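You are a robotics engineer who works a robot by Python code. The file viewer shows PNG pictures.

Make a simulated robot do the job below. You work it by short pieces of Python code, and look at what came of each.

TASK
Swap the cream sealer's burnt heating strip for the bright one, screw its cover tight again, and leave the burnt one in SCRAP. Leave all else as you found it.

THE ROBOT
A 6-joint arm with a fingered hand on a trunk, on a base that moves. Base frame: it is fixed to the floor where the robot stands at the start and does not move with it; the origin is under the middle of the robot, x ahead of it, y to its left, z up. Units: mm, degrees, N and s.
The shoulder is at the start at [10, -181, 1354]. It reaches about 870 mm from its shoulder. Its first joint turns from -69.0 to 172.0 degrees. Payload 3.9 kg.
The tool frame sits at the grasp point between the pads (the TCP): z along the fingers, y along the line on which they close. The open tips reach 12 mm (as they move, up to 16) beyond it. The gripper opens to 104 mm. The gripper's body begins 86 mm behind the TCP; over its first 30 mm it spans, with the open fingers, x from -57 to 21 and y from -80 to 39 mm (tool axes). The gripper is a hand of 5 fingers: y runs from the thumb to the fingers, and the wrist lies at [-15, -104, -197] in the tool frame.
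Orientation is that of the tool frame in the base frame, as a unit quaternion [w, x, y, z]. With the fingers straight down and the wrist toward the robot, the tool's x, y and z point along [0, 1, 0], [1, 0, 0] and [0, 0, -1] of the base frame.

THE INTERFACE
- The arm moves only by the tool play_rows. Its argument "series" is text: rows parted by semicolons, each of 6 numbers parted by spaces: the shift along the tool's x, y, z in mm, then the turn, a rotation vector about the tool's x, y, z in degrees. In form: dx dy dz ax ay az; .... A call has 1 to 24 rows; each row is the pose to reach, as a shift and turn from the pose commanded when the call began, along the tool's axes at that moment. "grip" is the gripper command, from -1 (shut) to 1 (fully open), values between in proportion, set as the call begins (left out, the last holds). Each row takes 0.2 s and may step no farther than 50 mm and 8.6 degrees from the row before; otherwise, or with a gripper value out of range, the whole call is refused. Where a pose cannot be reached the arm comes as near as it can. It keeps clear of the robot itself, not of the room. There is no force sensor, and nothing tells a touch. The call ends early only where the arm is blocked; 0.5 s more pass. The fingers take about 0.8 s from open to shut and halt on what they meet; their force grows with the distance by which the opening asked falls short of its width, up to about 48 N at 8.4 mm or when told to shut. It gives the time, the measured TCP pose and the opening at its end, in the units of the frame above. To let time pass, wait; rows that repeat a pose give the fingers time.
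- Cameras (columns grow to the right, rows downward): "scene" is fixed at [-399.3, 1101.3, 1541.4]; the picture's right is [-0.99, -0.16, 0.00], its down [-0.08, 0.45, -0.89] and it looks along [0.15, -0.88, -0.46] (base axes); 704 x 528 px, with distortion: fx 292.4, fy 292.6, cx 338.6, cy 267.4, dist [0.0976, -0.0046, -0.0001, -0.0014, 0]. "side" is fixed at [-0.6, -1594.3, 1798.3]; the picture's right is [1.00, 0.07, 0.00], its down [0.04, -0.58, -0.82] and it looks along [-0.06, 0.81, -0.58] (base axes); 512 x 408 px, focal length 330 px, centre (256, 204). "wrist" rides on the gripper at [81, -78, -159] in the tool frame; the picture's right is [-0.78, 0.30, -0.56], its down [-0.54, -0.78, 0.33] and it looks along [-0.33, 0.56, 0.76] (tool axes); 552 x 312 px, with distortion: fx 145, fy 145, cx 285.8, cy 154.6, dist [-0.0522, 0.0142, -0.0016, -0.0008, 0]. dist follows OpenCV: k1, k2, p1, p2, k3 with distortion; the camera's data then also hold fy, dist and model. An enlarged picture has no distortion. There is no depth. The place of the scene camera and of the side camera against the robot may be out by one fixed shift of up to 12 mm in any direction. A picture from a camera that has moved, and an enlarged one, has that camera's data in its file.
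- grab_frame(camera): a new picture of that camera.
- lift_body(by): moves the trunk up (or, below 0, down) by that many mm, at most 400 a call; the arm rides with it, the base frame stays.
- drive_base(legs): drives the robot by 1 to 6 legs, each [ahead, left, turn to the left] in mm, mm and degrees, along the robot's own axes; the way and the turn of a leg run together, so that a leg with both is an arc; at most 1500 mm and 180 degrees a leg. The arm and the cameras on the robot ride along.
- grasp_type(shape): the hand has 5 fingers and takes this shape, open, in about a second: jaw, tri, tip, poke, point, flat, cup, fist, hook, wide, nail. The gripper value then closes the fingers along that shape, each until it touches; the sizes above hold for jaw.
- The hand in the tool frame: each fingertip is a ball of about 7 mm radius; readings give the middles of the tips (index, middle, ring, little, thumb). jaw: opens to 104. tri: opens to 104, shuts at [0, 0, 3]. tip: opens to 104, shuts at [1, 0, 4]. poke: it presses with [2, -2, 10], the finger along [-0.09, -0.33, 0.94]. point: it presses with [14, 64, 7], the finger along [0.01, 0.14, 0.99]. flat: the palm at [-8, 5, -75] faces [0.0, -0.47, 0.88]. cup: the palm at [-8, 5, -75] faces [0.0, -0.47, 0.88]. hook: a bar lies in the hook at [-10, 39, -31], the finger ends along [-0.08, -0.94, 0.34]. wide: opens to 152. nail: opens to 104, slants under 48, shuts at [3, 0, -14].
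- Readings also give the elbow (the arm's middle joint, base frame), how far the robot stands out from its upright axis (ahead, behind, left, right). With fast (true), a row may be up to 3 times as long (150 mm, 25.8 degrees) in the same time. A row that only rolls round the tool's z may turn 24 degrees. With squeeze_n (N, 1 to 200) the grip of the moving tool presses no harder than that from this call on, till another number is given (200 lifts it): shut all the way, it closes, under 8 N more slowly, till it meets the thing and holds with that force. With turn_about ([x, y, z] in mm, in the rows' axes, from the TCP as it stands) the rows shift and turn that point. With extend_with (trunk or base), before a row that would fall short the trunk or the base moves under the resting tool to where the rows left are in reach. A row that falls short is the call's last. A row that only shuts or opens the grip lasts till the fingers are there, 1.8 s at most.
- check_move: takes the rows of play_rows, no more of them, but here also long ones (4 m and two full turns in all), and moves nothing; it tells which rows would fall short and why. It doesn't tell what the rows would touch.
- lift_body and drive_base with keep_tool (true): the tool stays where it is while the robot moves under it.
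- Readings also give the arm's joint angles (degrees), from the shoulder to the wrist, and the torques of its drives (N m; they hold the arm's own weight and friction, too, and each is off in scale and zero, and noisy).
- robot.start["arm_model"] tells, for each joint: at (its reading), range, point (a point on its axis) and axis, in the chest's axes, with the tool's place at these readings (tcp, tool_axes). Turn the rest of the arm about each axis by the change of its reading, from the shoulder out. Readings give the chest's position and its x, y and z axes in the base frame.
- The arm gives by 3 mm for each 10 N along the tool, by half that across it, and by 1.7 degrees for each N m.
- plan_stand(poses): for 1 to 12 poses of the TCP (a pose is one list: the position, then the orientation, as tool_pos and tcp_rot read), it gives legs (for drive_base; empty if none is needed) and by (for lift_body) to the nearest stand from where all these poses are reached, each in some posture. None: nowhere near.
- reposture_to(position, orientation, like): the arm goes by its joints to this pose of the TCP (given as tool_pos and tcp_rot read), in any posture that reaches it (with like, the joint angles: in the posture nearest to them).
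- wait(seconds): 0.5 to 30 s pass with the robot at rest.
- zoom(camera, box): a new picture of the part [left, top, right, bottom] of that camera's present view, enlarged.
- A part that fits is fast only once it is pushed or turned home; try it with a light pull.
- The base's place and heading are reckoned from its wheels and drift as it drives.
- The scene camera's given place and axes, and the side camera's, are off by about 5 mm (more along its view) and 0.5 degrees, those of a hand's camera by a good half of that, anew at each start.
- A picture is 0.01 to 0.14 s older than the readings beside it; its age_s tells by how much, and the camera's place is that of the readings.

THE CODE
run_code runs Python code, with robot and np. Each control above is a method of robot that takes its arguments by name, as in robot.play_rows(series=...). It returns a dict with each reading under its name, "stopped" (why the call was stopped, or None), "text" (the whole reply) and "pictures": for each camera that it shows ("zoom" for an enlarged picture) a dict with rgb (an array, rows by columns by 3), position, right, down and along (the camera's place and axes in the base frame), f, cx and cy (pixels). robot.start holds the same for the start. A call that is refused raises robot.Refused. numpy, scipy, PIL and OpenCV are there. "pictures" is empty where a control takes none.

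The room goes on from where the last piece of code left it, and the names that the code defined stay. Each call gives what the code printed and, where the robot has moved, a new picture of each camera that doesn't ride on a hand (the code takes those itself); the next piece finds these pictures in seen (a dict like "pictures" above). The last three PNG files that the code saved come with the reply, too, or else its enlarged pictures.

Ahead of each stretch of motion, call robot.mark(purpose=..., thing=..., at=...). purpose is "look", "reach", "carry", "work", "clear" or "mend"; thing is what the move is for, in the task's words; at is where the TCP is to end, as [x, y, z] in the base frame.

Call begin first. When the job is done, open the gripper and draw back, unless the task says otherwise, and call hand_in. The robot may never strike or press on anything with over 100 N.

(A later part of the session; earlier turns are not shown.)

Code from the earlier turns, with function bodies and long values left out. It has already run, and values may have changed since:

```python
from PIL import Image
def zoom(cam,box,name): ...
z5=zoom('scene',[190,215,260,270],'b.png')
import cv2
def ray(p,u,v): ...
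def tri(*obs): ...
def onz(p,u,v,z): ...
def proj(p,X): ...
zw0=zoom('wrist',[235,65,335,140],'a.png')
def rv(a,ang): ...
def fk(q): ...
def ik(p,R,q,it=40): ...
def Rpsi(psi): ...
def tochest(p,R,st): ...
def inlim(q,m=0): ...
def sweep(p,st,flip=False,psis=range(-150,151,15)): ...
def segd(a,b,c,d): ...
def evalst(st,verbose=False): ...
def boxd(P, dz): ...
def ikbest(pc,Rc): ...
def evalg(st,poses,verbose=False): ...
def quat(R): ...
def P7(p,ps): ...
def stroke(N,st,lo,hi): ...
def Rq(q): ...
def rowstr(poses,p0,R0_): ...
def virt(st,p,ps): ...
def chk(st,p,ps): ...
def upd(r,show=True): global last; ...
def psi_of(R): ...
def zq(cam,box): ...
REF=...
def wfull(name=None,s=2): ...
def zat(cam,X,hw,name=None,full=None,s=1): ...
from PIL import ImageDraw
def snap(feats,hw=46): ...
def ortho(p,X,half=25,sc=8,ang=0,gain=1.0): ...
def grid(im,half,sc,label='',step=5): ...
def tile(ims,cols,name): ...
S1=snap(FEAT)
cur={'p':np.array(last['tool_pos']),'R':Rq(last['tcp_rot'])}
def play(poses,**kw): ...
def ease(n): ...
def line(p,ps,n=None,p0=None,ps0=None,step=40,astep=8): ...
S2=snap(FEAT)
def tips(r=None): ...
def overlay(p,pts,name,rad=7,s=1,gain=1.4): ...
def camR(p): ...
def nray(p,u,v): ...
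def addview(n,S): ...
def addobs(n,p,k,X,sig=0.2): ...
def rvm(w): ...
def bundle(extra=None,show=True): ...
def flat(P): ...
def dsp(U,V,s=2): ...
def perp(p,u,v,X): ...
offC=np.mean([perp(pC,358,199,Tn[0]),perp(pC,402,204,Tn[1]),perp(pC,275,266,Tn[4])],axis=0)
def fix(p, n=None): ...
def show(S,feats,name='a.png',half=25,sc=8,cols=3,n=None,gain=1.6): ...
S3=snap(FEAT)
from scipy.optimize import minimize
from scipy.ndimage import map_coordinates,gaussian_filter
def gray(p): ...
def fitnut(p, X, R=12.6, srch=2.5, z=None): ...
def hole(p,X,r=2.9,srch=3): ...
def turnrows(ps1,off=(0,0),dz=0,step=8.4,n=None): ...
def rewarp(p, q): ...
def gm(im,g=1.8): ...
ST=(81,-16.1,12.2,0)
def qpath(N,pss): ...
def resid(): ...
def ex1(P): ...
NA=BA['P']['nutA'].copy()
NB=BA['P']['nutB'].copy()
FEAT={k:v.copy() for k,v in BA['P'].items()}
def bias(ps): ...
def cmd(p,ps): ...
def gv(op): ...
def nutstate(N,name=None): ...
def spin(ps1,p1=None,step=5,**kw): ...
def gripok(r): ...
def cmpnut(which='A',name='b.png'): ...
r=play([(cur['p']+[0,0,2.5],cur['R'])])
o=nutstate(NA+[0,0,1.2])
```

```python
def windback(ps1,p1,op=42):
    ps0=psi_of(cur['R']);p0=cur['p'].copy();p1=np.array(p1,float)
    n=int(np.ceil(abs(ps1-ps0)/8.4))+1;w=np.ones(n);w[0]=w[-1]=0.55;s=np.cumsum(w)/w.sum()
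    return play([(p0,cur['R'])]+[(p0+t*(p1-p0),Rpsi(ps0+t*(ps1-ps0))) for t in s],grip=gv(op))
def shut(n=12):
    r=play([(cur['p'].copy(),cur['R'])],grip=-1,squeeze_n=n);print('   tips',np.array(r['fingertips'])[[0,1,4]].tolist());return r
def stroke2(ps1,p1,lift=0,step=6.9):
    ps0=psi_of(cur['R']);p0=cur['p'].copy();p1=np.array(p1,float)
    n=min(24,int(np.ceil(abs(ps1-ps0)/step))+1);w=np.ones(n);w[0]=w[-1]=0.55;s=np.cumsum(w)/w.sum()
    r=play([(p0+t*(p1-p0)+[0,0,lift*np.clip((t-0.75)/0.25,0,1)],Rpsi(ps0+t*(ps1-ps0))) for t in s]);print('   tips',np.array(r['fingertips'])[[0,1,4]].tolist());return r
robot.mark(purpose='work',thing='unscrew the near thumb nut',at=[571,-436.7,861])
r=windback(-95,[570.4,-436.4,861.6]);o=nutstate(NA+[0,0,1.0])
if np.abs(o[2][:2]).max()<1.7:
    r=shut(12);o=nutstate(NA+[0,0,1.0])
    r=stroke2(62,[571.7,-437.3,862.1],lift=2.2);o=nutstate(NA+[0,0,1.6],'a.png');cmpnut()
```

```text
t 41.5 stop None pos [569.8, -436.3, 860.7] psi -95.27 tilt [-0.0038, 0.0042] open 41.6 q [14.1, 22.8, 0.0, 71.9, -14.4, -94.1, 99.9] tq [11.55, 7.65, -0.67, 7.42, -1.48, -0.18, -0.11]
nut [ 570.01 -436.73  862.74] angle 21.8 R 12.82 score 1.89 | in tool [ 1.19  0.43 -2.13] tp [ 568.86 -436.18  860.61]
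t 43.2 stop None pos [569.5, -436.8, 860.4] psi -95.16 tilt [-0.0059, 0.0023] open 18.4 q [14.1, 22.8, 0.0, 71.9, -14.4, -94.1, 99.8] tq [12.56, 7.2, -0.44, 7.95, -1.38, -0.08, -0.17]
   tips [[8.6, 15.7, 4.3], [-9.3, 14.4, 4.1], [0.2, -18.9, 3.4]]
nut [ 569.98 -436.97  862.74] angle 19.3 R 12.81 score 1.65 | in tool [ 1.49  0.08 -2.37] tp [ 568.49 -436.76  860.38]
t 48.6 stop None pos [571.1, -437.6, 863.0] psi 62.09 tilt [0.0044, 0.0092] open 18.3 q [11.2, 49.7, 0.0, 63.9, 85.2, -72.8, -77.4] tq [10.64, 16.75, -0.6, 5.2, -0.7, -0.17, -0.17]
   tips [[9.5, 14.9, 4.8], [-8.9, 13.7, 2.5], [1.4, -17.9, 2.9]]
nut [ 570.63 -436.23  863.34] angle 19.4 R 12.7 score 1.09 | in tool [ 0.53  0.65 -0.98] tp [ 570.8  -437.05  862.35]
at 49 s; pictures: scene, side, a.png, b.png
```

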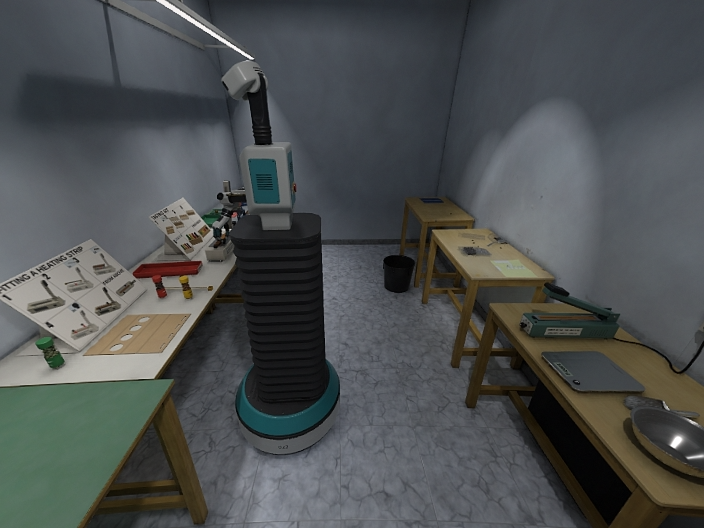

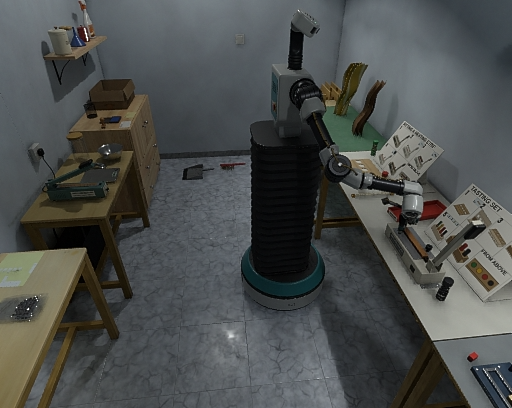

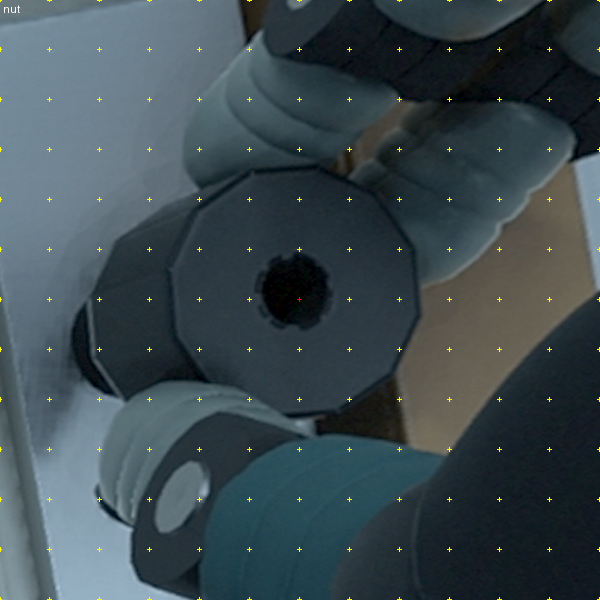

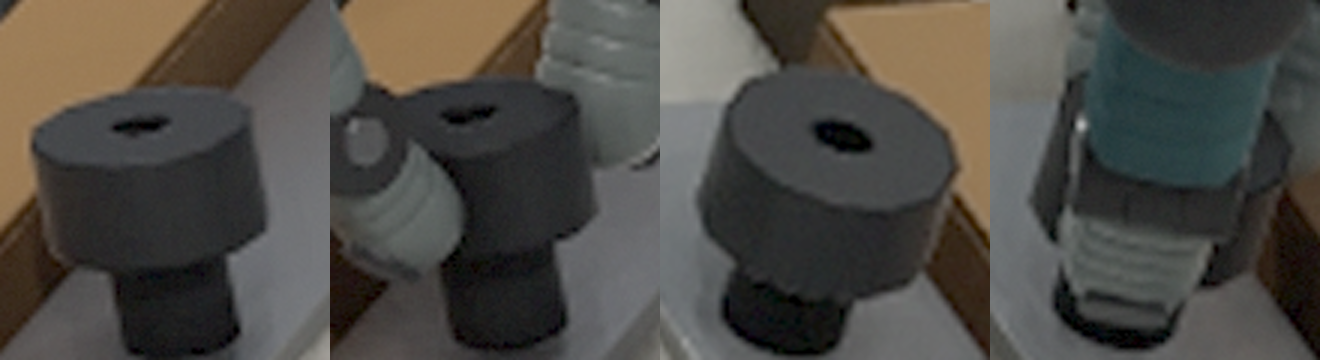

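```python
def rise(which='A',cam='scene'):
    X=(NA if which=='A' else NB)+[-14,7,2];p=zat(cam,X,20);a=gray({'rgb':rewarp(REF[cam],p)}).astype(np.float32);b=gray(p).astype(np.float32)
    uv={'A':{'scene':(326,236.5)},'B':{'scene':(259,120)}}[which][cam];s=p['f']/REF[cam]['f']
    u=int(round((uv[0]-REF[cam]['cx'])*s+p['cx']));v=int(round((uv[1]-REF[cam]['cy'])*s+p['cy']))
    T=a[v-14:v+9,u-9:u+22];W=b[v-14-25:v+9+6,u-9-6:u+22+6];m=cv2.matchTemplate(W,T,cv2.TM_CCOEFF_NORMED)
    m=cv2.resize(m,None,fx=8,fy=8,interpolation=cv2.INTER_CUBIC);j,i=np.unravel_index(m.argmax(),m.shape)
    dy=25-((j+.5)/8-.5);dx=(i+.5)/8-.5-6
    pz=proj(p,X)-proj(p,X+[0,0,1]);return round(dy/pz[1],2),round(dx,1),round(float(m.max()),2)
h=rise();print('rise',h);h0=h[0]
for k in range(2):
    r=windback(-95,[571.4,-436.6,861.2+h0]);o=nutstate(NA+[0,0,h0])
    if np.abs(o[2][:2]).max()>1.8:break
    r=shut(12)
    r=stroke2(62,[571.7,-437.3,861.7+h0],lift=2.5);o=nutstate(NA+[0,0,h0+.5],'a.png');h=rise();print('rise',h)
    if not gripok(r) or h[2]<0.6 or not(0.2<h[0]-h0<0.85):break
    h0=h[0]
cmpnut()
```

```text
rise (np.float64(1.35), np.float64(-0.4), 0.82)
t 54.1 stop None pos [570.3, -437.8, 860.8] psi -95.04 tilt [-0.002, 0.0001] open 42.8 q [14.3, 22.8, 0.0, 71.7, -14.4, -94.0, 99.7] tq [11.07, 7.88, -0.4, 7.36, -1.45, -0.09, -0.25]
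nut [ 569.32 -438.26  863.09] angle 22.8 R 12.84 score 1.9 | in tool [-0.25  0.71 -1.9 ] tp [ 569.63 -437.58  861.19]
t 55.7 stop None pos [571.3, -437.6, 861.8] psi -94.93 tilt [-0.002, 0.0001] open 20.7 q [14.4, 22.8, 0.0, 71.7, -14.4, -93.9, 99.6] tq [11.22, 6.79, -0.79, 7.17, -1.54, -0.03, -0.16]
   tips [[9.3, 15.6, 3.8], [-8.8, 16.6, 3.8], [0.5, -18.7, 3.1]]
t 60.9 stop None pos [572.0, -436.4, 862.3] psi 62.12 tilt [0.0034, 0.0053] open 19.4 q [10.7, 50.0, 0.0, 64.6, 85.3, -72.7, -76.9] tq [13.31, 16.65, -0.62, 6.53, -0.33, 0.7, -0.26]
   tips [[9.3, 15.6, 3.8], [-8.2, 16.1, 3.7], [-1.4, -17.0, 2.8]]
nut [ 571.31 -435.75  863.59] angle 22.5 R 12.68 score 1.07 | in tool [ 0.03  0.64 -1.1 ] tp [ 571.04 -436.33  862.48]
rise (np.float64(1.74), np.float64(-1.3), 0.78)
t 66.5 stop None pos [572.5, -436.8, 862.8] psi -95.16 tilt [0.0002, 0.004] open 42.5 q [14.1, 22.9, 0.0, 72.2, -14.2, -94.3, 99.8] tq [11.93, 7.96, -0.45, 7.27, -1.5, -0.25, -0.13]
nut [ 571.21 -437.51  863.48] angle 22.6 R 12.81 score 1.87 | in tool [ 0.2   0.82 -0.64] tp [ 571.08 -436.67  862.84]
t 68.2 stop None pos [572.7, -436.9, 862.7] psi -95.04 tilt [0.0002, 0.004] open 19.8 q [14.2, 22.9, 0.0, 72.2, -14.3, -94.3, 99.7] tq [11.71, 7.85, -0.47, 7.61, -1.56, -0.04, -0.15]
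   tips [[8.8, 15.2, 4.4], [-8.4, 14.7, 4.1], [-0.7, -17.8, 2.5]]
t 73.6 stop None pos [571.0, -438.9, 864.2] psi 61.98 tilt [-0.0029, 0.0049] open 17.6 q [11.2, 49.8, 0.0, 64.2, 85.0, -73.1, -76.7] tq [11.04, 15.98, -0.39, 5.72, -0.49, 0.76, -0.32]
   tips [[8.8, 15.2, 4.4], [-8.4, 14.7, 4.1], [0.4, -17.1, 3.5]]
nut [ 571.09 -437.69  863.98] angle 18.1 R 12.79 score 1.07 | in tool [-0.04  0.97  0.32] tp [ 570.6  -438.53  864.3 ]
rise (np.float64(2.18), np.float64(-1.4), 0.75)
at 74 s; pictures: scene, side, a.png, b.png
```

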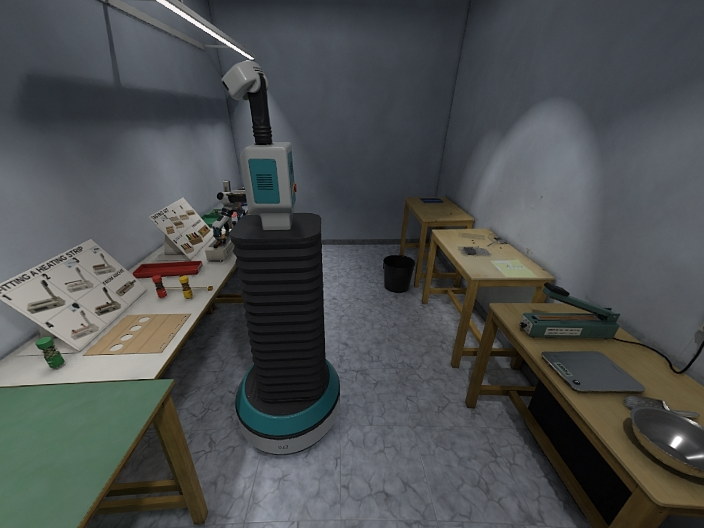

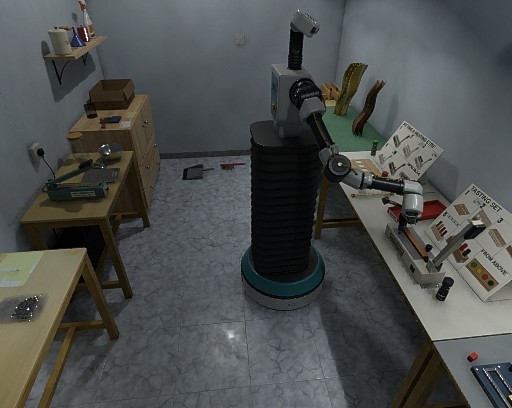

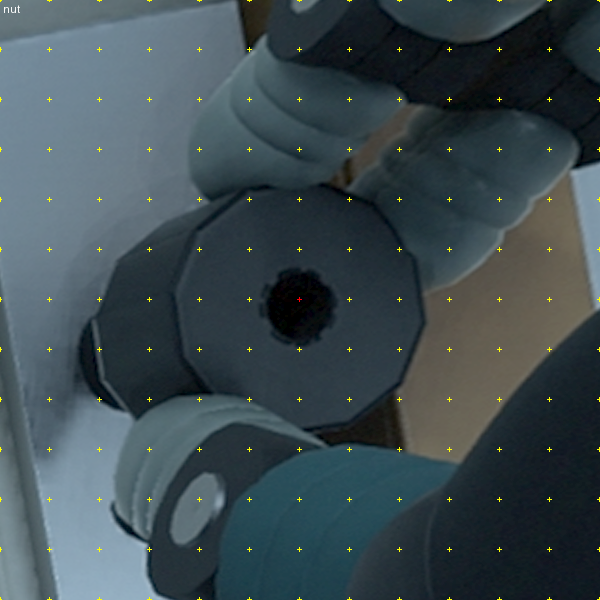

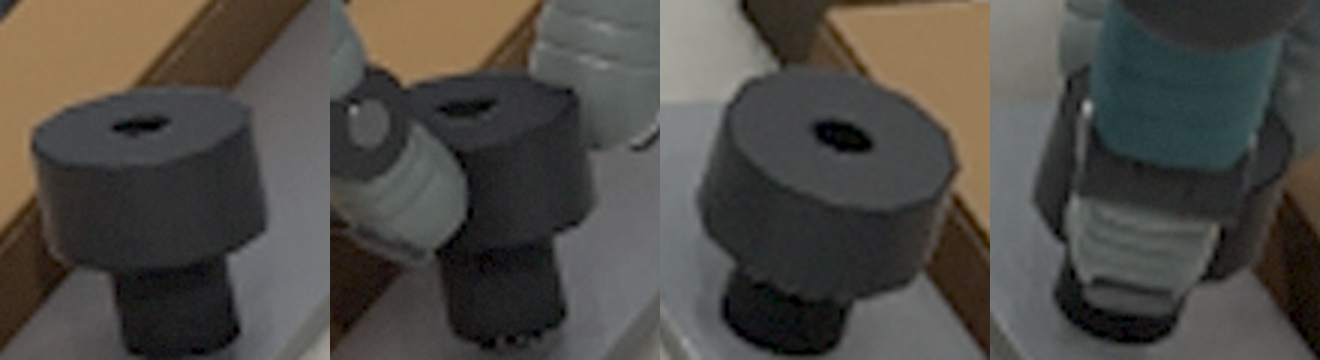

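```python
def cycleA(nmax):
    global h0,r,o,h
    for k in range(nmax):
        r=windback(-95,[571.4,-436.7,860.6+h0]);o=nutstate(NA+[0,0,h0])
        if np.abs(o[2][:2]).max()>2.0:print('off centre');break
        r=shut(12)
        r=stroke2(62,[571.7,-437.3,861.0+h0],lift=2.3);o=nutstate(NA+[0,0,h0+.5],'a.png');h=rise();print('rise',h)
        if not gripok(r) or h[2]<0.6 or not(0.2<h[0]-h0<0.75):print('changed');break
        h0=h[0]
    cmpnut()
cycleA(2)
```

```text
t 79.1 stop None pos [570.8, -436.2, 861.3] psi -95.05 tilt [-0.0056, 0.0083] open 42.2 q [14.3, 22.9, 0.0, 72.0, -14.1, -94.3, 99.6] tq [11.91, 7.09, -0.49, 6.94, -1.7, -0.2, -0.16]
nut [ 570.43 -436.92  863.92] angle 23.6 R 12.81 score 1.9 | in tool [ 0.56  1.1  -2.19] tp [ 569.95 -435.76  861.74]
t 80.9 stop None pos [571.2, -436.4, 861.2] psi -94.82 tilt [-0.0057, 0.0062] open 20.8 q [14.3, 22.9, 0.0, 71.9, -14.2, -94.3, 99.4] tq [11.54, 7.54, -0.7, 7.89, -1.4, -0.15, -0.24]
   tips [[8.8, 15.8, 3.2], [-9.1, 16.1, 3.5], [0.3, -17.1, 1.4]]
t 86.2 stop None pos [570.5, -437.1, 863.8] psi 61.87 tilt [-0.0005, 0.0063] open 17.8 q [11.5, 49.6, 0.0, 63.9, 84.9, -73.2, -76.9] tq [11.56, 15.83, -0.42, 6.67, -0.07, 0.86, -0.16]
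   tips [[9.1, 15.5, 4.1], [-8.9, 14.8, 4.4], [-0.7, -17.2, 3.5]]
nut [ 570.7  -435.69  864.42] angle 21.4 R 12.67 score 1.11 | in tool [ 0.13  1.25 -0.78] tp [ 570.22 -436.85  863.63]
rise (np.float64(2.53), np.float64(-1.6), 0.74)
t 91.7 stop None pos [571.6, -437.3, 863.1] psi -95.04 tilt [-0.0018, 0.0041] open 40.9 q [14.4, 22.9, 0.0, 71.9, -14.1, -94.3, 99.6] tq [11.64, 7.07, -0.4, 7.28, -1.63, -0.26, -0.25]
nut [ 570.24 -437.86  864.27] angle 22.7 R 12.85 score 1.87 | in tool [-0.85  1.03 -1.33] tp [ 571.17 -436.91  862.94]
t 93.4 stop None pos [571.1, -437.7, 862.7] psi -94.93 tilt [-0.0038, 0.0042] open 17.6 q [14.3, 22.9, 0.0, 71.9, -14.2, -94.2, 99.4] tq [11.41, 7.14, -0.7, 7.82, -1.47, -0.13, -0.14]
   tips [[9.0, 14.4, 3.2], [-9.0, 15.0, 4.1], [0.2, -17.9, 3.3]]
t 98.9 stop None pos [572.0, -438.0, 862.8] psi 61.87 tilt [-0.001, 0.0044] open 15.9 q [11.0, 49.8, 0.0, 64.5, 84.9, -72.8, -76.5] tq [12.26, 15.2, -0.86, 6.16, -0.21, 0.72, -0.29]
   tips [[9.0, 14.4, 3.2], [-9.0, 15.0, 4.1], [1.2, -18.2, 3.1]]
nut [ 571.27 -436.97  864.77] angle 22.9 R 12.69 score 1.12 | in tool [-0.09  0.49 -1.53] tp [ 570.95 -437.35  863.23]
rise (np.float64(2.97), np.float64(-1.3), 0.73)
at 99 s; pictures: scene, side, a.png, b.png
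```

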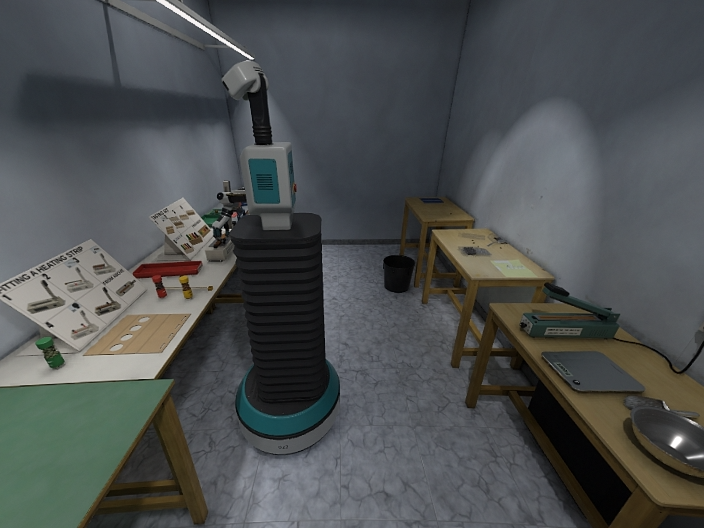

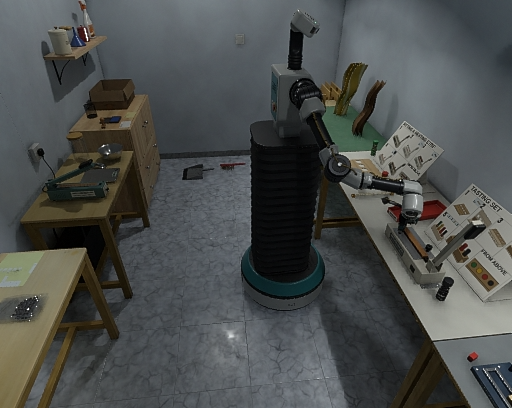

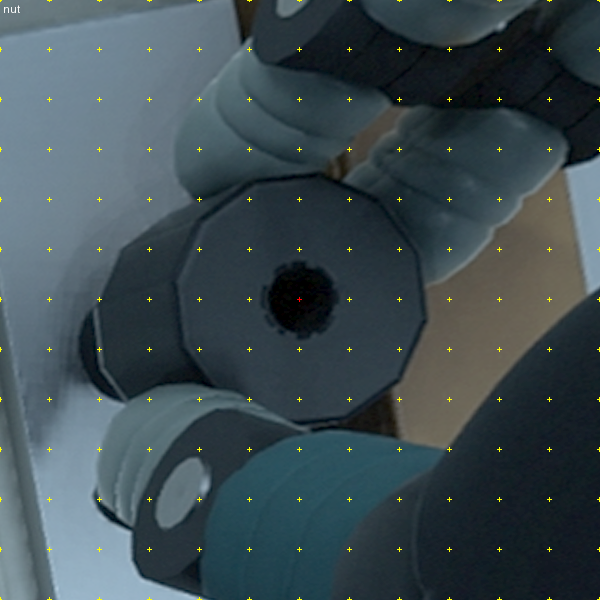

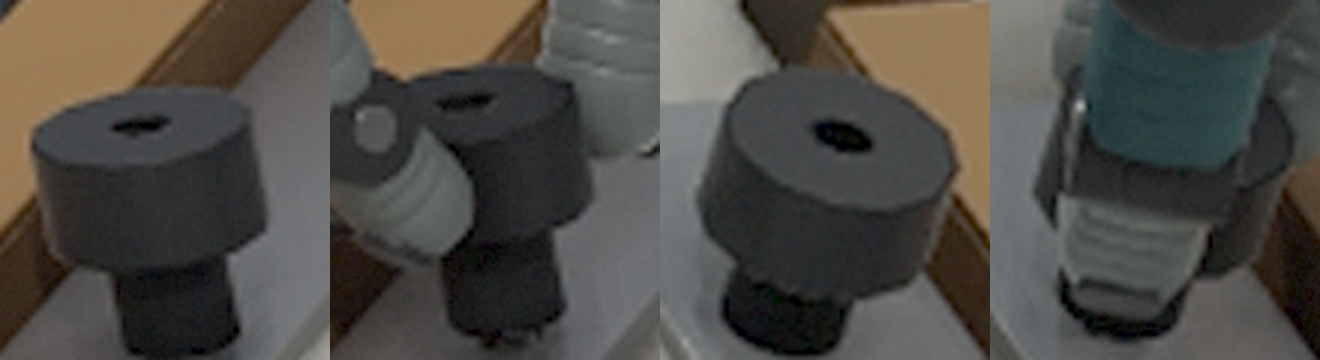

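```python
cycleA(3)
```

```text
t 104.4 stop None pos [572.3, -438.0, 862.7] psi -95.04 tilt [0.0021, 0.0019] open 42.4 q [14.2, 23.0, 0.0, 72.0, -14.3, -94.0, 99.8] tq [11.69, 7.2, -0.15, 7.36, -1.58, -0.07, -0.24]
nut [ 571.32 -437.13  864.71] angle 21.4 R 12.8 score 1.92 | in tool [-0.49 -0.5  -2.06] tp [ 571.77 -437.67  862.65]
t 106.1 stop None pos [572.3, -438.4, 862.8] psi -94.93 tilt [0.0021, 0.0019] open 18.2 q [14.2, 23.0, 0.0, 72.1, -14.3, -94.0, 99.7] tq [11.27, 6.82, -0.78, 7.35, -1.43, -0.02, -0.18]
   tips [[8.4, 15.3, 4.0], [-8.2, 14.3, 4.4], [-0.1, -20.1, 4.0]]
t 111.3 stop None pos [571.1, -435.7, 862.9] psi 61.87 tilt [0.0058, 0.0068] open 17.7 q [10.7, 50.0, 0.0, 64.7, 85.5, -72.5, -76.7] tq [12.41, 15.74, -0.45, 6.01, -0.53, 0.9, -0.33]
   tips [[8.5, 14.0, 2.8], [-8.9, 14.9, 3.7], [-1.1, -18.2, 2.6]]
nut [ 571.3  -436.01  865.21] angle 22.1 R 12.64 score 1.1 | in tool [-0.28  0.07 -1.91] tp [ 571.03 -435.93  863.3 ]
rise (np.float64(3.31), np.float64(-2.4), 0.73)
t 116.8 stop None pos [572.5, -438.2, 863.8] psi -95.16 tilt [0.0021, 0.0019] open 42.2 q [14.4, 22.9, 0.0, 72.0, -14.3, -94.3, 99.8] tq [11.56, 6.92, -0.34, 7.03, -1.62, -0.16, -0.22]
nut [ 570.38 -438.06  865.05] angle 22.8 R 12.81 score 1.94 | in tool [-1.43  0.63 -1.53] tp [ 571.87 -437.55  863.52]
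t 118.5 stop None pos [570.3, -437.4, 863.5] psi -95.04 tilt [0.0001, 0.002] open 18.2 q [14.3, 22.9, 0.0, 72.2, -14.4, -94.3, 99.6] tq [11.56, 6.6, -0.44, 7.5, -1.35, -0.16, -0.16]
   tips [[10.0, 14.8, 3.8], [-8.6, 15.0, 3.7], [0.5, -18.6, 3.3]]
t 123.9 stop None pos [571.5, -438.0, 863.9] psi 61.76 tilt [0.0, 0.0] open 18.4 q [10.8, 49.9, 0.0, 64.9, 84.9, -72.7, -76.2] tq [10.97, 15.3, -0.39, 5.84, -0.36, 0.7, -0.22]
   tips [[8.4, 15.2, 3.1], [-8.6, 15.0, 3.7], [0.1, -18.0, 2.9]]
nut [ 571.54 -436.64  865.55] angle 21.0 R 12.64 score 1.1 | in tool [-0.29  0.71 -1.48] tp [ 570.96 -437.13  864.06]
rise (np.float64(3.75), np.float64(-1.8), 0.72)
t 129.4 stop None pos [570.6, -438.5, 862.1] psi -94.93 tilt [0.0022, 0.0039] open 42.8 q [14.2, 23.0, 0.0, 72.3, -14.0, -94.2, 99.6] tq [10.93, 7.53, -0.68, 7.43, -1.51, -0.17, -0.16]
nut [ 569.8  -438.02  865.49] angle 21.4 R 12.8 score 1.89 | in tool [-0.49  0.52 -2.79] tp [ 570.33 -437.52  862.7 ]
t 131.0 stop None pos [570.4, -438.5, 861.9] psi -94.81 tilt [0.0023, 0.0059] open 19.9 q [14.1, 23.0, 0.0, 72.4, -14.0, -94.1, 99.5] tq [11.38, 7.69, -0.64, 7.09, -1.67, -0.16, -0.17]
   tips [[8.4, 16.6, 3.6], [-8.7, 15.9, 4.1], [-0.5, -17.9, 2.7]]
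t 136.2 stop None pos [572.3, -438.5, 867.0] psi 61.87 tilt [0.0005, 0.0019] open 17.5 q [11.1, 50.0, 0.0, 64.7, 84.9, -73.0, -76.2] tq [9.9, 14.28, -0.16, 5.82, -0.47, 0.32, -0.2]
   tips [[9.1, 15.3, 3.7], [-10.0, 14.2, 4.0], [0.6, -17.3, 2.6]]
nut [ 575.2  -436.86  865.99] angle 21.1 R 13.09 score 0.9 | in tool [-2.17  2.49  1.25] tp [ 572.12 -438.04  867.23]
rise (np.float64(7.63), np.float64(-6.3), 0.59)
changed
at 136 s; pictures: scene, side, a.png, b.png
```

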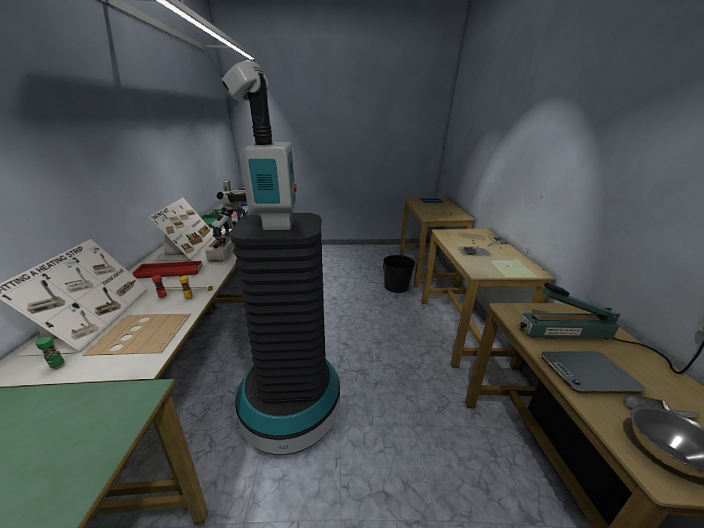

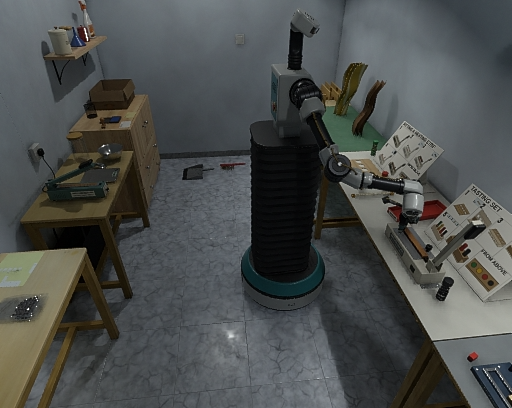

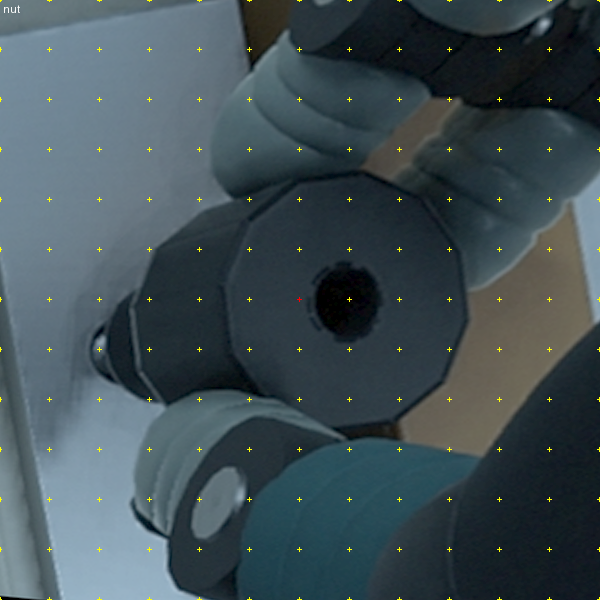

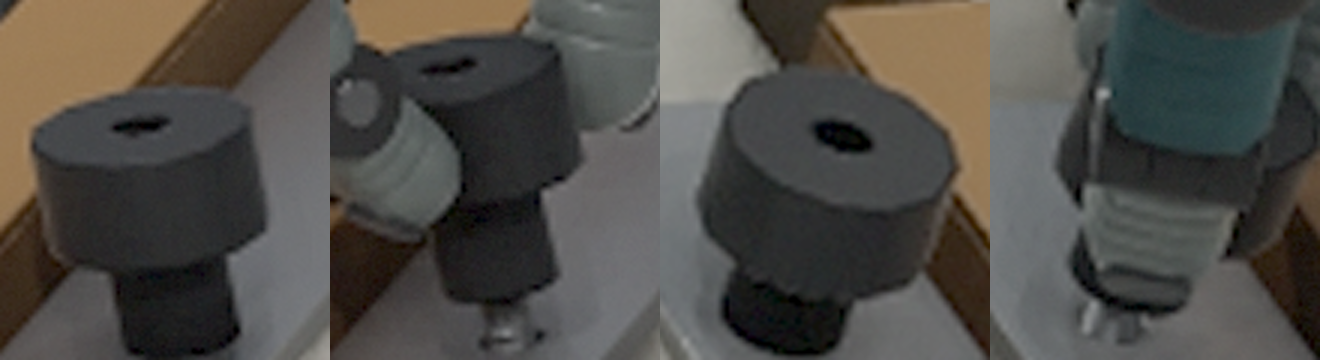

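```python
robot.mark(purpose='carry',thing='near thumb nut',at=[571.7,-437.3,893])
p=cur['p'].copy();r=play([(p+[0,0,z],cur['R']) for z in(2,6,11,17,23,26)]);print(r['fingertips'])
SA=snap({'nut':cur['p']+[0,0,0],'stud':[571,-436.7,845],'nutB':NB})
Image.fromarray(gm(SA['nut']['rgb'],1.6)).resize((1104,630),Image.LANCZOS).save('a.png')
X=NA+[-14,7,14];pC=zat('scene',X,14);pS=zat('side',X,14);tile([gm(pC['rgb'],1.6),gm(pS['rgb'],1.6)],2,'b.png')
C0=(FEAT['endA']+FEAT['endB'])/2;U3=FEAT['endB']-FEAT['endA'];U3[2]=0;U3/=np.linalg.norm(U3);V3=np.array([-U3[1],U3[0],0]);PS=np.degrees(np.arctan2(V3[1],V3[0]));print(C0,U3,PS)
def UV(u,v,z):return np.r_[(C0+u*U3+v*V3)[:2],z]
def can(poses):
    return robot.check_move(series=rowstr(poses,cur['p'],cur['R']))['text'].split('fingertips')[0].strip()
for nm,u,v,z,ps in[('cover',-285,-40,775,PS),('cover',-335,-35,775,PS),('cover',-335,-35,775,25),('nut',-195,5,788,62),('nut',-195,-55,788,62),('nut',-195,5,788,15),('nut',-380,70,788,62),('nut',-380,20,788,62)]:
    evalg(ST,[(UV(u,v,z),ps)],True);print('  ',nm,u,v,ps,can([(UV(u,v,880),Rpsi(ps)),(UV(u,v,z),Rpsi(ps))]))
```

```text
t 137.8 stop None pos [571.9, -438.3, 893.1] psi 61.87 tilt [-0.0015, 0.0024] open 18.0 q [8.5, 53.6, 0.0, 70.2, 87.7, -72.8, -72.0] tq [8.93, 14.69, -0.49, 5.71, -0.13, 0.25, -0.16]
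[[8.0, 14.9, 2.7], [-7.5, 16.1, 3.4], [-26.8, -4.7, -65.8], [-37.0, -6.1, -70.4], [-2.1, -16.9, 2.4]]
[ 613.91 -489.54  844.7 ] [ 0.18 -0.98  0.  ] 10.234127568528013
[ 523.91 -216.19  775.  ] 10.234127568528013 [ -9.   9.   0.  94.   7. -48.   3.] [ 117. -251. 1028.] [ 424. -250.  972.] -3 -8
   cover -285 -40 10.234127568528013 every row is in reach
[ 519.94 -166.09  775.  ] 10.234127568528013 [ -8.   0.   0.  94.  -1. -49.   3.] [ 113. -202. 1023.] [ 420. -199.  972.] -19 -56
   cover -335 -35 10.234127568528013 would fall short: row 2 (row 2: the arm would meet the robot's body; short by 57.0 mm and 0.0 degrees; another posture of the arm reaches the last pose; with extend_with the robot looks for a place from which the rows are in reach)
[ 519.94 -166.09  775.  ] 25 [ -7.   5.   0.  95.  15. -52. -16.] [ 124. -228. 1024.] [ 432. -224.  972.] -10 -29
   cover -335 -35 25 every row is in reach
[ 584.18 -296.76  788.  ] 62 [ 12.  30.   0.  68.  64. -67. -70.] [ 253. -337. 1082.] [ 548. -396.  985.] 36 107
   nut -195 5 62 every row is in reach
[ 525.14 -307.42  788.  ] 62 [ -2.  35.   0.  82.  69. -63. -65.] [ 191. -378. 1085.] [ 489. -407.  985.] 44 132
   nut -195 -55 62 every row is in reach
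[ 584.18 -296.76  788.  ] 15 [ -1.  23.   0.  84.  28. -47.  -7.] [ 181. -317. 1050.] [ 487. -338.  985.] 23 70
   nut -195 5 15 every row is in reach
[ 615.28 -103.15  788.  ] 62 [ 20.   6.   0.  68.  37. -67. -59.] [ 273. -200. 1055.] [ 580. -202.  985.] 1 3
   nut -380 70 62 every row is in reach
[ 566.07 -112.04  788.  ] 62 [ 10.   7.   0.  82.  37. -69. -56.] [ 220. -215. 1036.] [ 530. -211.  985.] -6 -18
   nut -380 20 62 every row is in reach
at 138 s; pictures: scene, side, a.png, b.png
```

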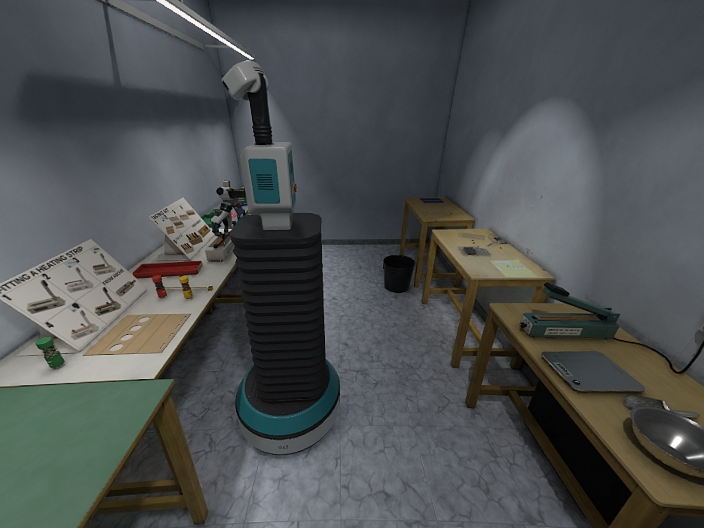

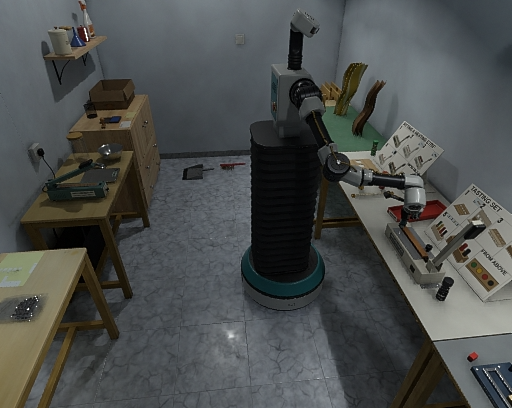

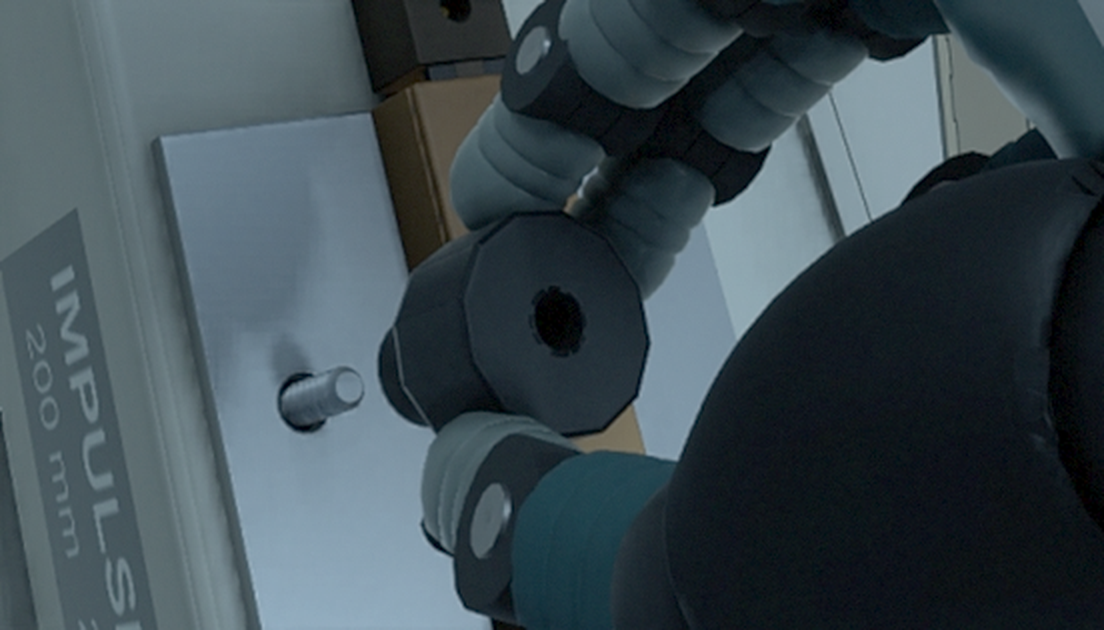

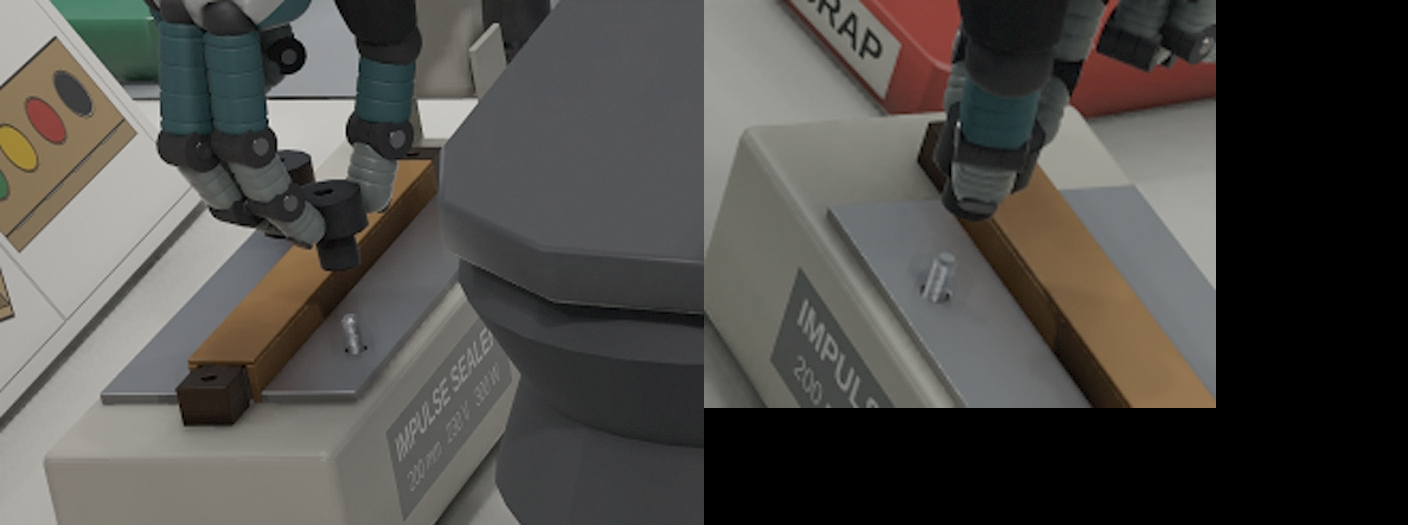

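```python
from matplotlib.path import Path as MPath
```

```text
Traceback (most recent call last):
  File "code48", line 2, in <module>
    from matplotlib.path import Path as MPath
ModuleNotFoundError: No module named 'matplotlib'
at 138 s; pictures: none, as the robot has not moved
```

```python
def nutedges(p,x,X0,dims):
    # x: dx,dy,dz,tx,ty(deg),angle ; X0 top centre
    R,hh,rn,H=dims;Rm=rvm(np.radians([x[3],x[4],0]))@rvm(np.radians([0,0,x[5]]));c=X0+x[:3]
    a=np.radians(30*np.arange(13));V=np.c_[np.cos(a),np.sin(a),0*a];cam=Rm.T@(p['position']-c);E=[]
    for k in range(12):
        E.append((R*V[k],R*V[k+1]));n=V[k]+V[k+1]
        if n@(cam-R*V[k])>0:E.append((R*V[k]-[0,0,hh],R*V[k+1]-[0,0,hh]))
        m=rn*(V[k]+V[k+1])/2-[0,0,H];t=(H-hh)/(cam[2]+H);q=m+t*(cam-m)
        if np.hypot(q[0],q[1])>R:E.append((rn*V[k]-[0,0,H],rn*V[k+1]-[0,0,H]))
    return [(c+Rm@a_,c+Rm@b_) for a_,b_ in E]
def edgescore(p,g,E,d=0.9,n=6,vis=None):
    A=np.array([e[0] for e in E]);B=np.array([e[1] for e in E]);a=proj(p,A).T;b=proj(p,B).T
    t=np.linspace(.12,.88,n)[None,:,None];P=(a[:,None]*(1-t)+b[:,None]*t);N=(b-a)[:,::-1]*[1,-1];N/=np.linalg.norm(N,axis=1)[:,None]+1e-9
    s=lambda o:map_coordinates(g,(P+o*N[:,None]).reshape(-1,2).T[::-1],order=1,mode='nearest')
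    return np.mean(np.sqrt(np.abs(s(d)-s(-d))+0.02))
def drawE(p,E,s=3,box=None,gain=1.7):
    I=Image.fromarray(gm(p['rgb'],gain)).resize((p['rgb'].shape[1]*s,p['rgb'].shape[0]*s),Image.LANCZOS);d=ImageDraw.Draw(I)
    for a,b in E:
        u=(proj(p,a)+.5)*s-.5;v=(proj(p,b)+.5)*s-.5
        L=max(2,int(np.linalg.norm(u-v)/6))
        for t in np.linspace(0,1,L):w=u+t*(v-u);d.point([(w[0],w[1]),(w[0]+1,w[1]),(w[0],w[1]+1)],fill=(255,40,40))
    im=np.array(I)
    if box is not None:
        u,v=((proj(p,box[0])+.5)*s).astype(int);h=box[1];im=im[max(0,v-h):v+h,max(0,u-h):u+h]
    return im
def nm(f,x0,st):
    x0=np.array(x0,float);return minimize(f,x0,method='Nelder-Mead',options=dict(initial_simplex=x0+np.vstack([np.zeros(len(x0)),np.diag(st)]),maxfev=1500,xatol=.01,fatol=1e-5))
ims=[]
for S,k,N,a in((S3,'nutA',NA,10),(S1,'nutA',NA,10),(S2,'nutB',NB,10),(S3,'nutB',NB,10)):
    p=fix(S[k]);g=gray(p);X=fitnut(p,N)[0]
    b=min((nm(lambda y:-edgescore(p,g,nutedges(p,np.r_[y[0],y[1],0,0,0,a],X,(y[2],y[3],7,28.4))),[0,0,12.7,h_],[.2,.2,.1,.5]) for h_ in(11,12,13,14)),key=lambda s:s.fun);print(b.x,b.fun)
    ims.append(drawE(p,nutedges(p,np.r_[b.x[:2],0,0,0,a],X,(b.x[2],b.x[3],7,28.4)),box=(X-[0,0,10],250)))
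tile(ims,4,'a.png')
```

```text
[-0.07 -0.04 12.78 14.77] -1.575107731344777
[ 0.02  0.04 12.67 15.37] -1.7030421277127863
[-0.   -0.05 12.88 13.55] -1.502518813675776
[-0.02 -0.11 12.84 13.61] -1.4057895508600033
at 138 s; pictures: a.png
```

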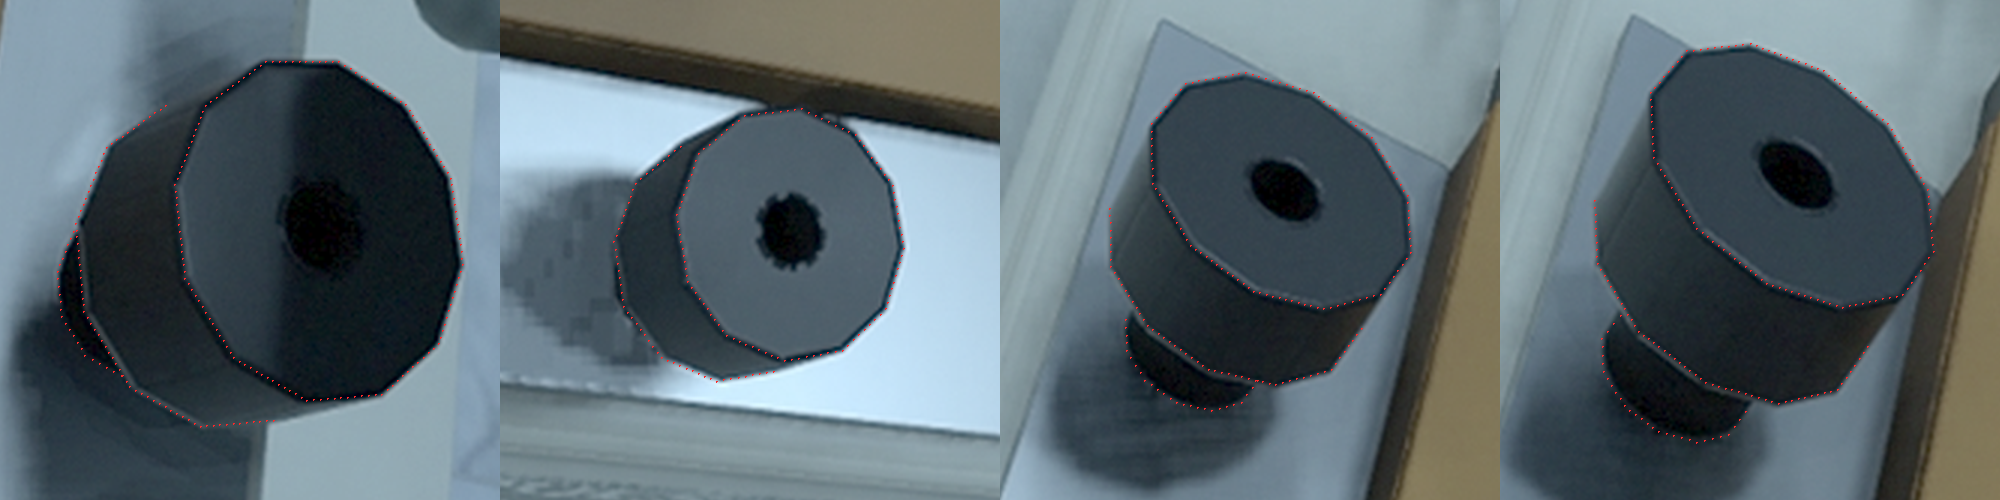

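```python
DIM=(12.75,14.5,7,28.4)
def nutpose(p,X0,zfix=None,tilts=(0,)):
    g=gray(p);X,a,R,sc=fitnut(p,X0,srch=3.5);w=X-p['position'];w/=-w[2]
    def xx(y):return np.r_[np.r_[y[0],y[1],0]-w*(y[5] if zfix is None else 0),y[2],y[3],y[4]]
    c=[nm(lambda y:-edgescore(p,g,nutedges(p,xx(y),X,DIM))+0.002*y[5]**2,[0,0,tx,ty,a,0],[.2,.2,1,1,2,.7]) for tx in(-3,0,3) for ty in(-3,0,3)]
    b=min(c,key=lambda s:s.fun);x=xx(b.x);Rm=rvm(np.radians([x[3],x[4],0]));top=X+x[:3];bot=top-Rm[:,2]*DIM[3]
    print('top',top,'tilt',x[3:5],'bottom',bot,'score',round(b.fun,2),'| tool: top',p['tR'].T@(top-p['tp']),'bottom',p['tR'].T@(bot-p['tp']))
    return top,bot,drawE(p,nutedges(p,x,X,DIM),box=(top-[0,0,10],250))
p=fix(SA['nut']);top,bot,im=nutpose(p,p['tp']+[1,0,2])
def Zsc(X):return np.array(X)-offC
print('scene check: top hole pixel',proj(pC,top-offC),'bottom',proj(pC,bot-offC))
S1f=fix(S1['full'],'S1');S2f=fix(S2['full'],'S2')
print('card corner',tri((S1f,*dsp(451,233)),(S2f,*dsp(193,456))),'foot screws',tri((S1f,*dsp(404,367)),(S2f,*dsp(465,489))),tri((S1f,*dsp(417,317)),(S2f,*dsp(394,487))))
print('fixed: foot screws',tri((z5,302,441),(zw0,0,0))[0] if 0 else '', 'tray corner',tri((S1f,*dsp(368,281)),(S2f,*dsp(329,574))))
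tile([im],1,'a.png')
```

```text
top [ 572.13 -437.5   895.94] tilt [-0.45  2.05] bottom [ 571.12 -437.72  867.56] score -1.33 | tool: top [-0.36  0.66 -2.98] bottom [ 0.35 -0.04 25.4 ]
scene check: top hole pixel [322.85 189.12] bottom [339.6 261.8]
card corner (array([ 733.22, -325.44,  765.57]), [0.7, 0.7]) foot screws (array([ 559.94, -342.45,  764.85]), [0.8, 0.8]) (array([ 615.09, -332.57,  761.75]), [0.3, 0.3])
fixed: foot screws  tray corner (array([ 629.84, -277.16,  768.38]), [0.4, 0.4])
at 138 s; pictures: a.png
```

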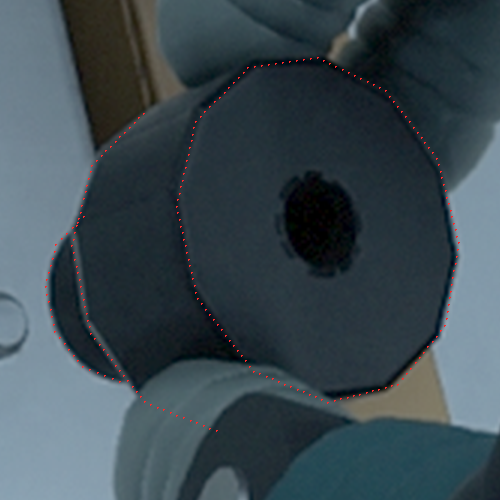

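```python
from scipy.interpolate import CubicSpline,PchipInterpolator
def path(way,step=38,astep=8,end=0.35):
    # flowing path through waypoints (position, psi); slows at both ends
    P=np.array([cur['p']]+[w[0] for w in way],float);A=np.array([psi_of(cur['R'])]+[w[1] for w in way],float)
    d=np.r_[0,np.cumsum(np.maximum(np.linalg.norm(np.diff(P,axis=0),axis=1)/step,np.abs(np.diff(A))/astep)+1e-6)]
    f=PchipInterpolator(d,np.c_[P,A]);t=np.linspace(0,d[-1],400);Y=f(t)
    c=np.r_[0,np.cumsum(np.maximum(np.linalg.norm(np.diff(Y[:,:3],axis=0),axis=1)/step,np.abs(np.diff(Y[:,3]))/astep)+1e-9)]
    n=int(np.ceil(c[-1]))+2;w=np.ones(n);w[0]=0.45;w[-1]=end
    if n>3:w[-2]=0.5+end/2
    s=np.cumsum(w)/w.sum()*c[-1];Y=f(np.interp(s,c,t))
    return [(y[:3],Rpsi(y[3])) for y in Y]
def go(rows,**kw):
    assert len(rows)<=24,len(rows)
    t=can(rows)
    if not t.startswith('every row'):raise Exception(t)
    return play(rows,**kw)
PA=UV(-385,112,788);PB=UV(-385,50,788);print(PA,PB)
robot.mark(purpose='carry',thing='near thumb nut, to a free spot on the bench',at=PA.tolist())
rows=path([(np.array([590,-330,895]),62),(np.array([640,-150,865]),62),(PA+[0,0,35],62),(PA+[0,0,9],62)])
r=go(rows);print(r['fingertips'])
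SP=snap({'nut':cur['p']});p=fix(SP['nut']);top,bot,im=nutpose(p,p['tp']+[1,0,2.5])
X=PA+[-14,7,-5];pC=zat('scene',X,16);pS=zat('side',X,16);tile([gm(pC['rgb'],1.4),gm(pS['rgb'],1.4)],2,'b.png')
Image.fromarray(SP['full']['rgb']).resize((1104,624),Image.LANCZOS).save('a.png')
print(proj(pC,top-offC),proj(pC,bot-offC))
```

```text
[655.72 -90.77 788.  ] [ 594.71 -101.79  788.  ]
t 140.8 stop None pos [657.4, -89.7, 798.3] psi 61.76 tilt [-0.0039, 0.001] open 18.6 q [29.4, 5.2, 0.0, 56.3, 36.4, -65.1, -60.9] tq [15.62, 1.31, -0.38, 9.0, -0.31, 0.45, -0.21]
[[8.0, 14.9, 2.7], [-7.2, 14.9, 2.5], [-26.8, -4.7, -65.8], [-37.0, -6.1, -70.4], [0.1, -18.1, 2.6]]
top [656.68 -89.47 801.1 ] tilt [-0.17 -0.34] bottom [656.84 -89.55 772.7 ] score -1.28 | tool: top [ 0.19  0.13 -2.59] bottom [-0.16  0.15 25.81]
[319.47 182.78] [341.63 261.54]
at 141 s; pictures: scene, side, b.png, a.png
```

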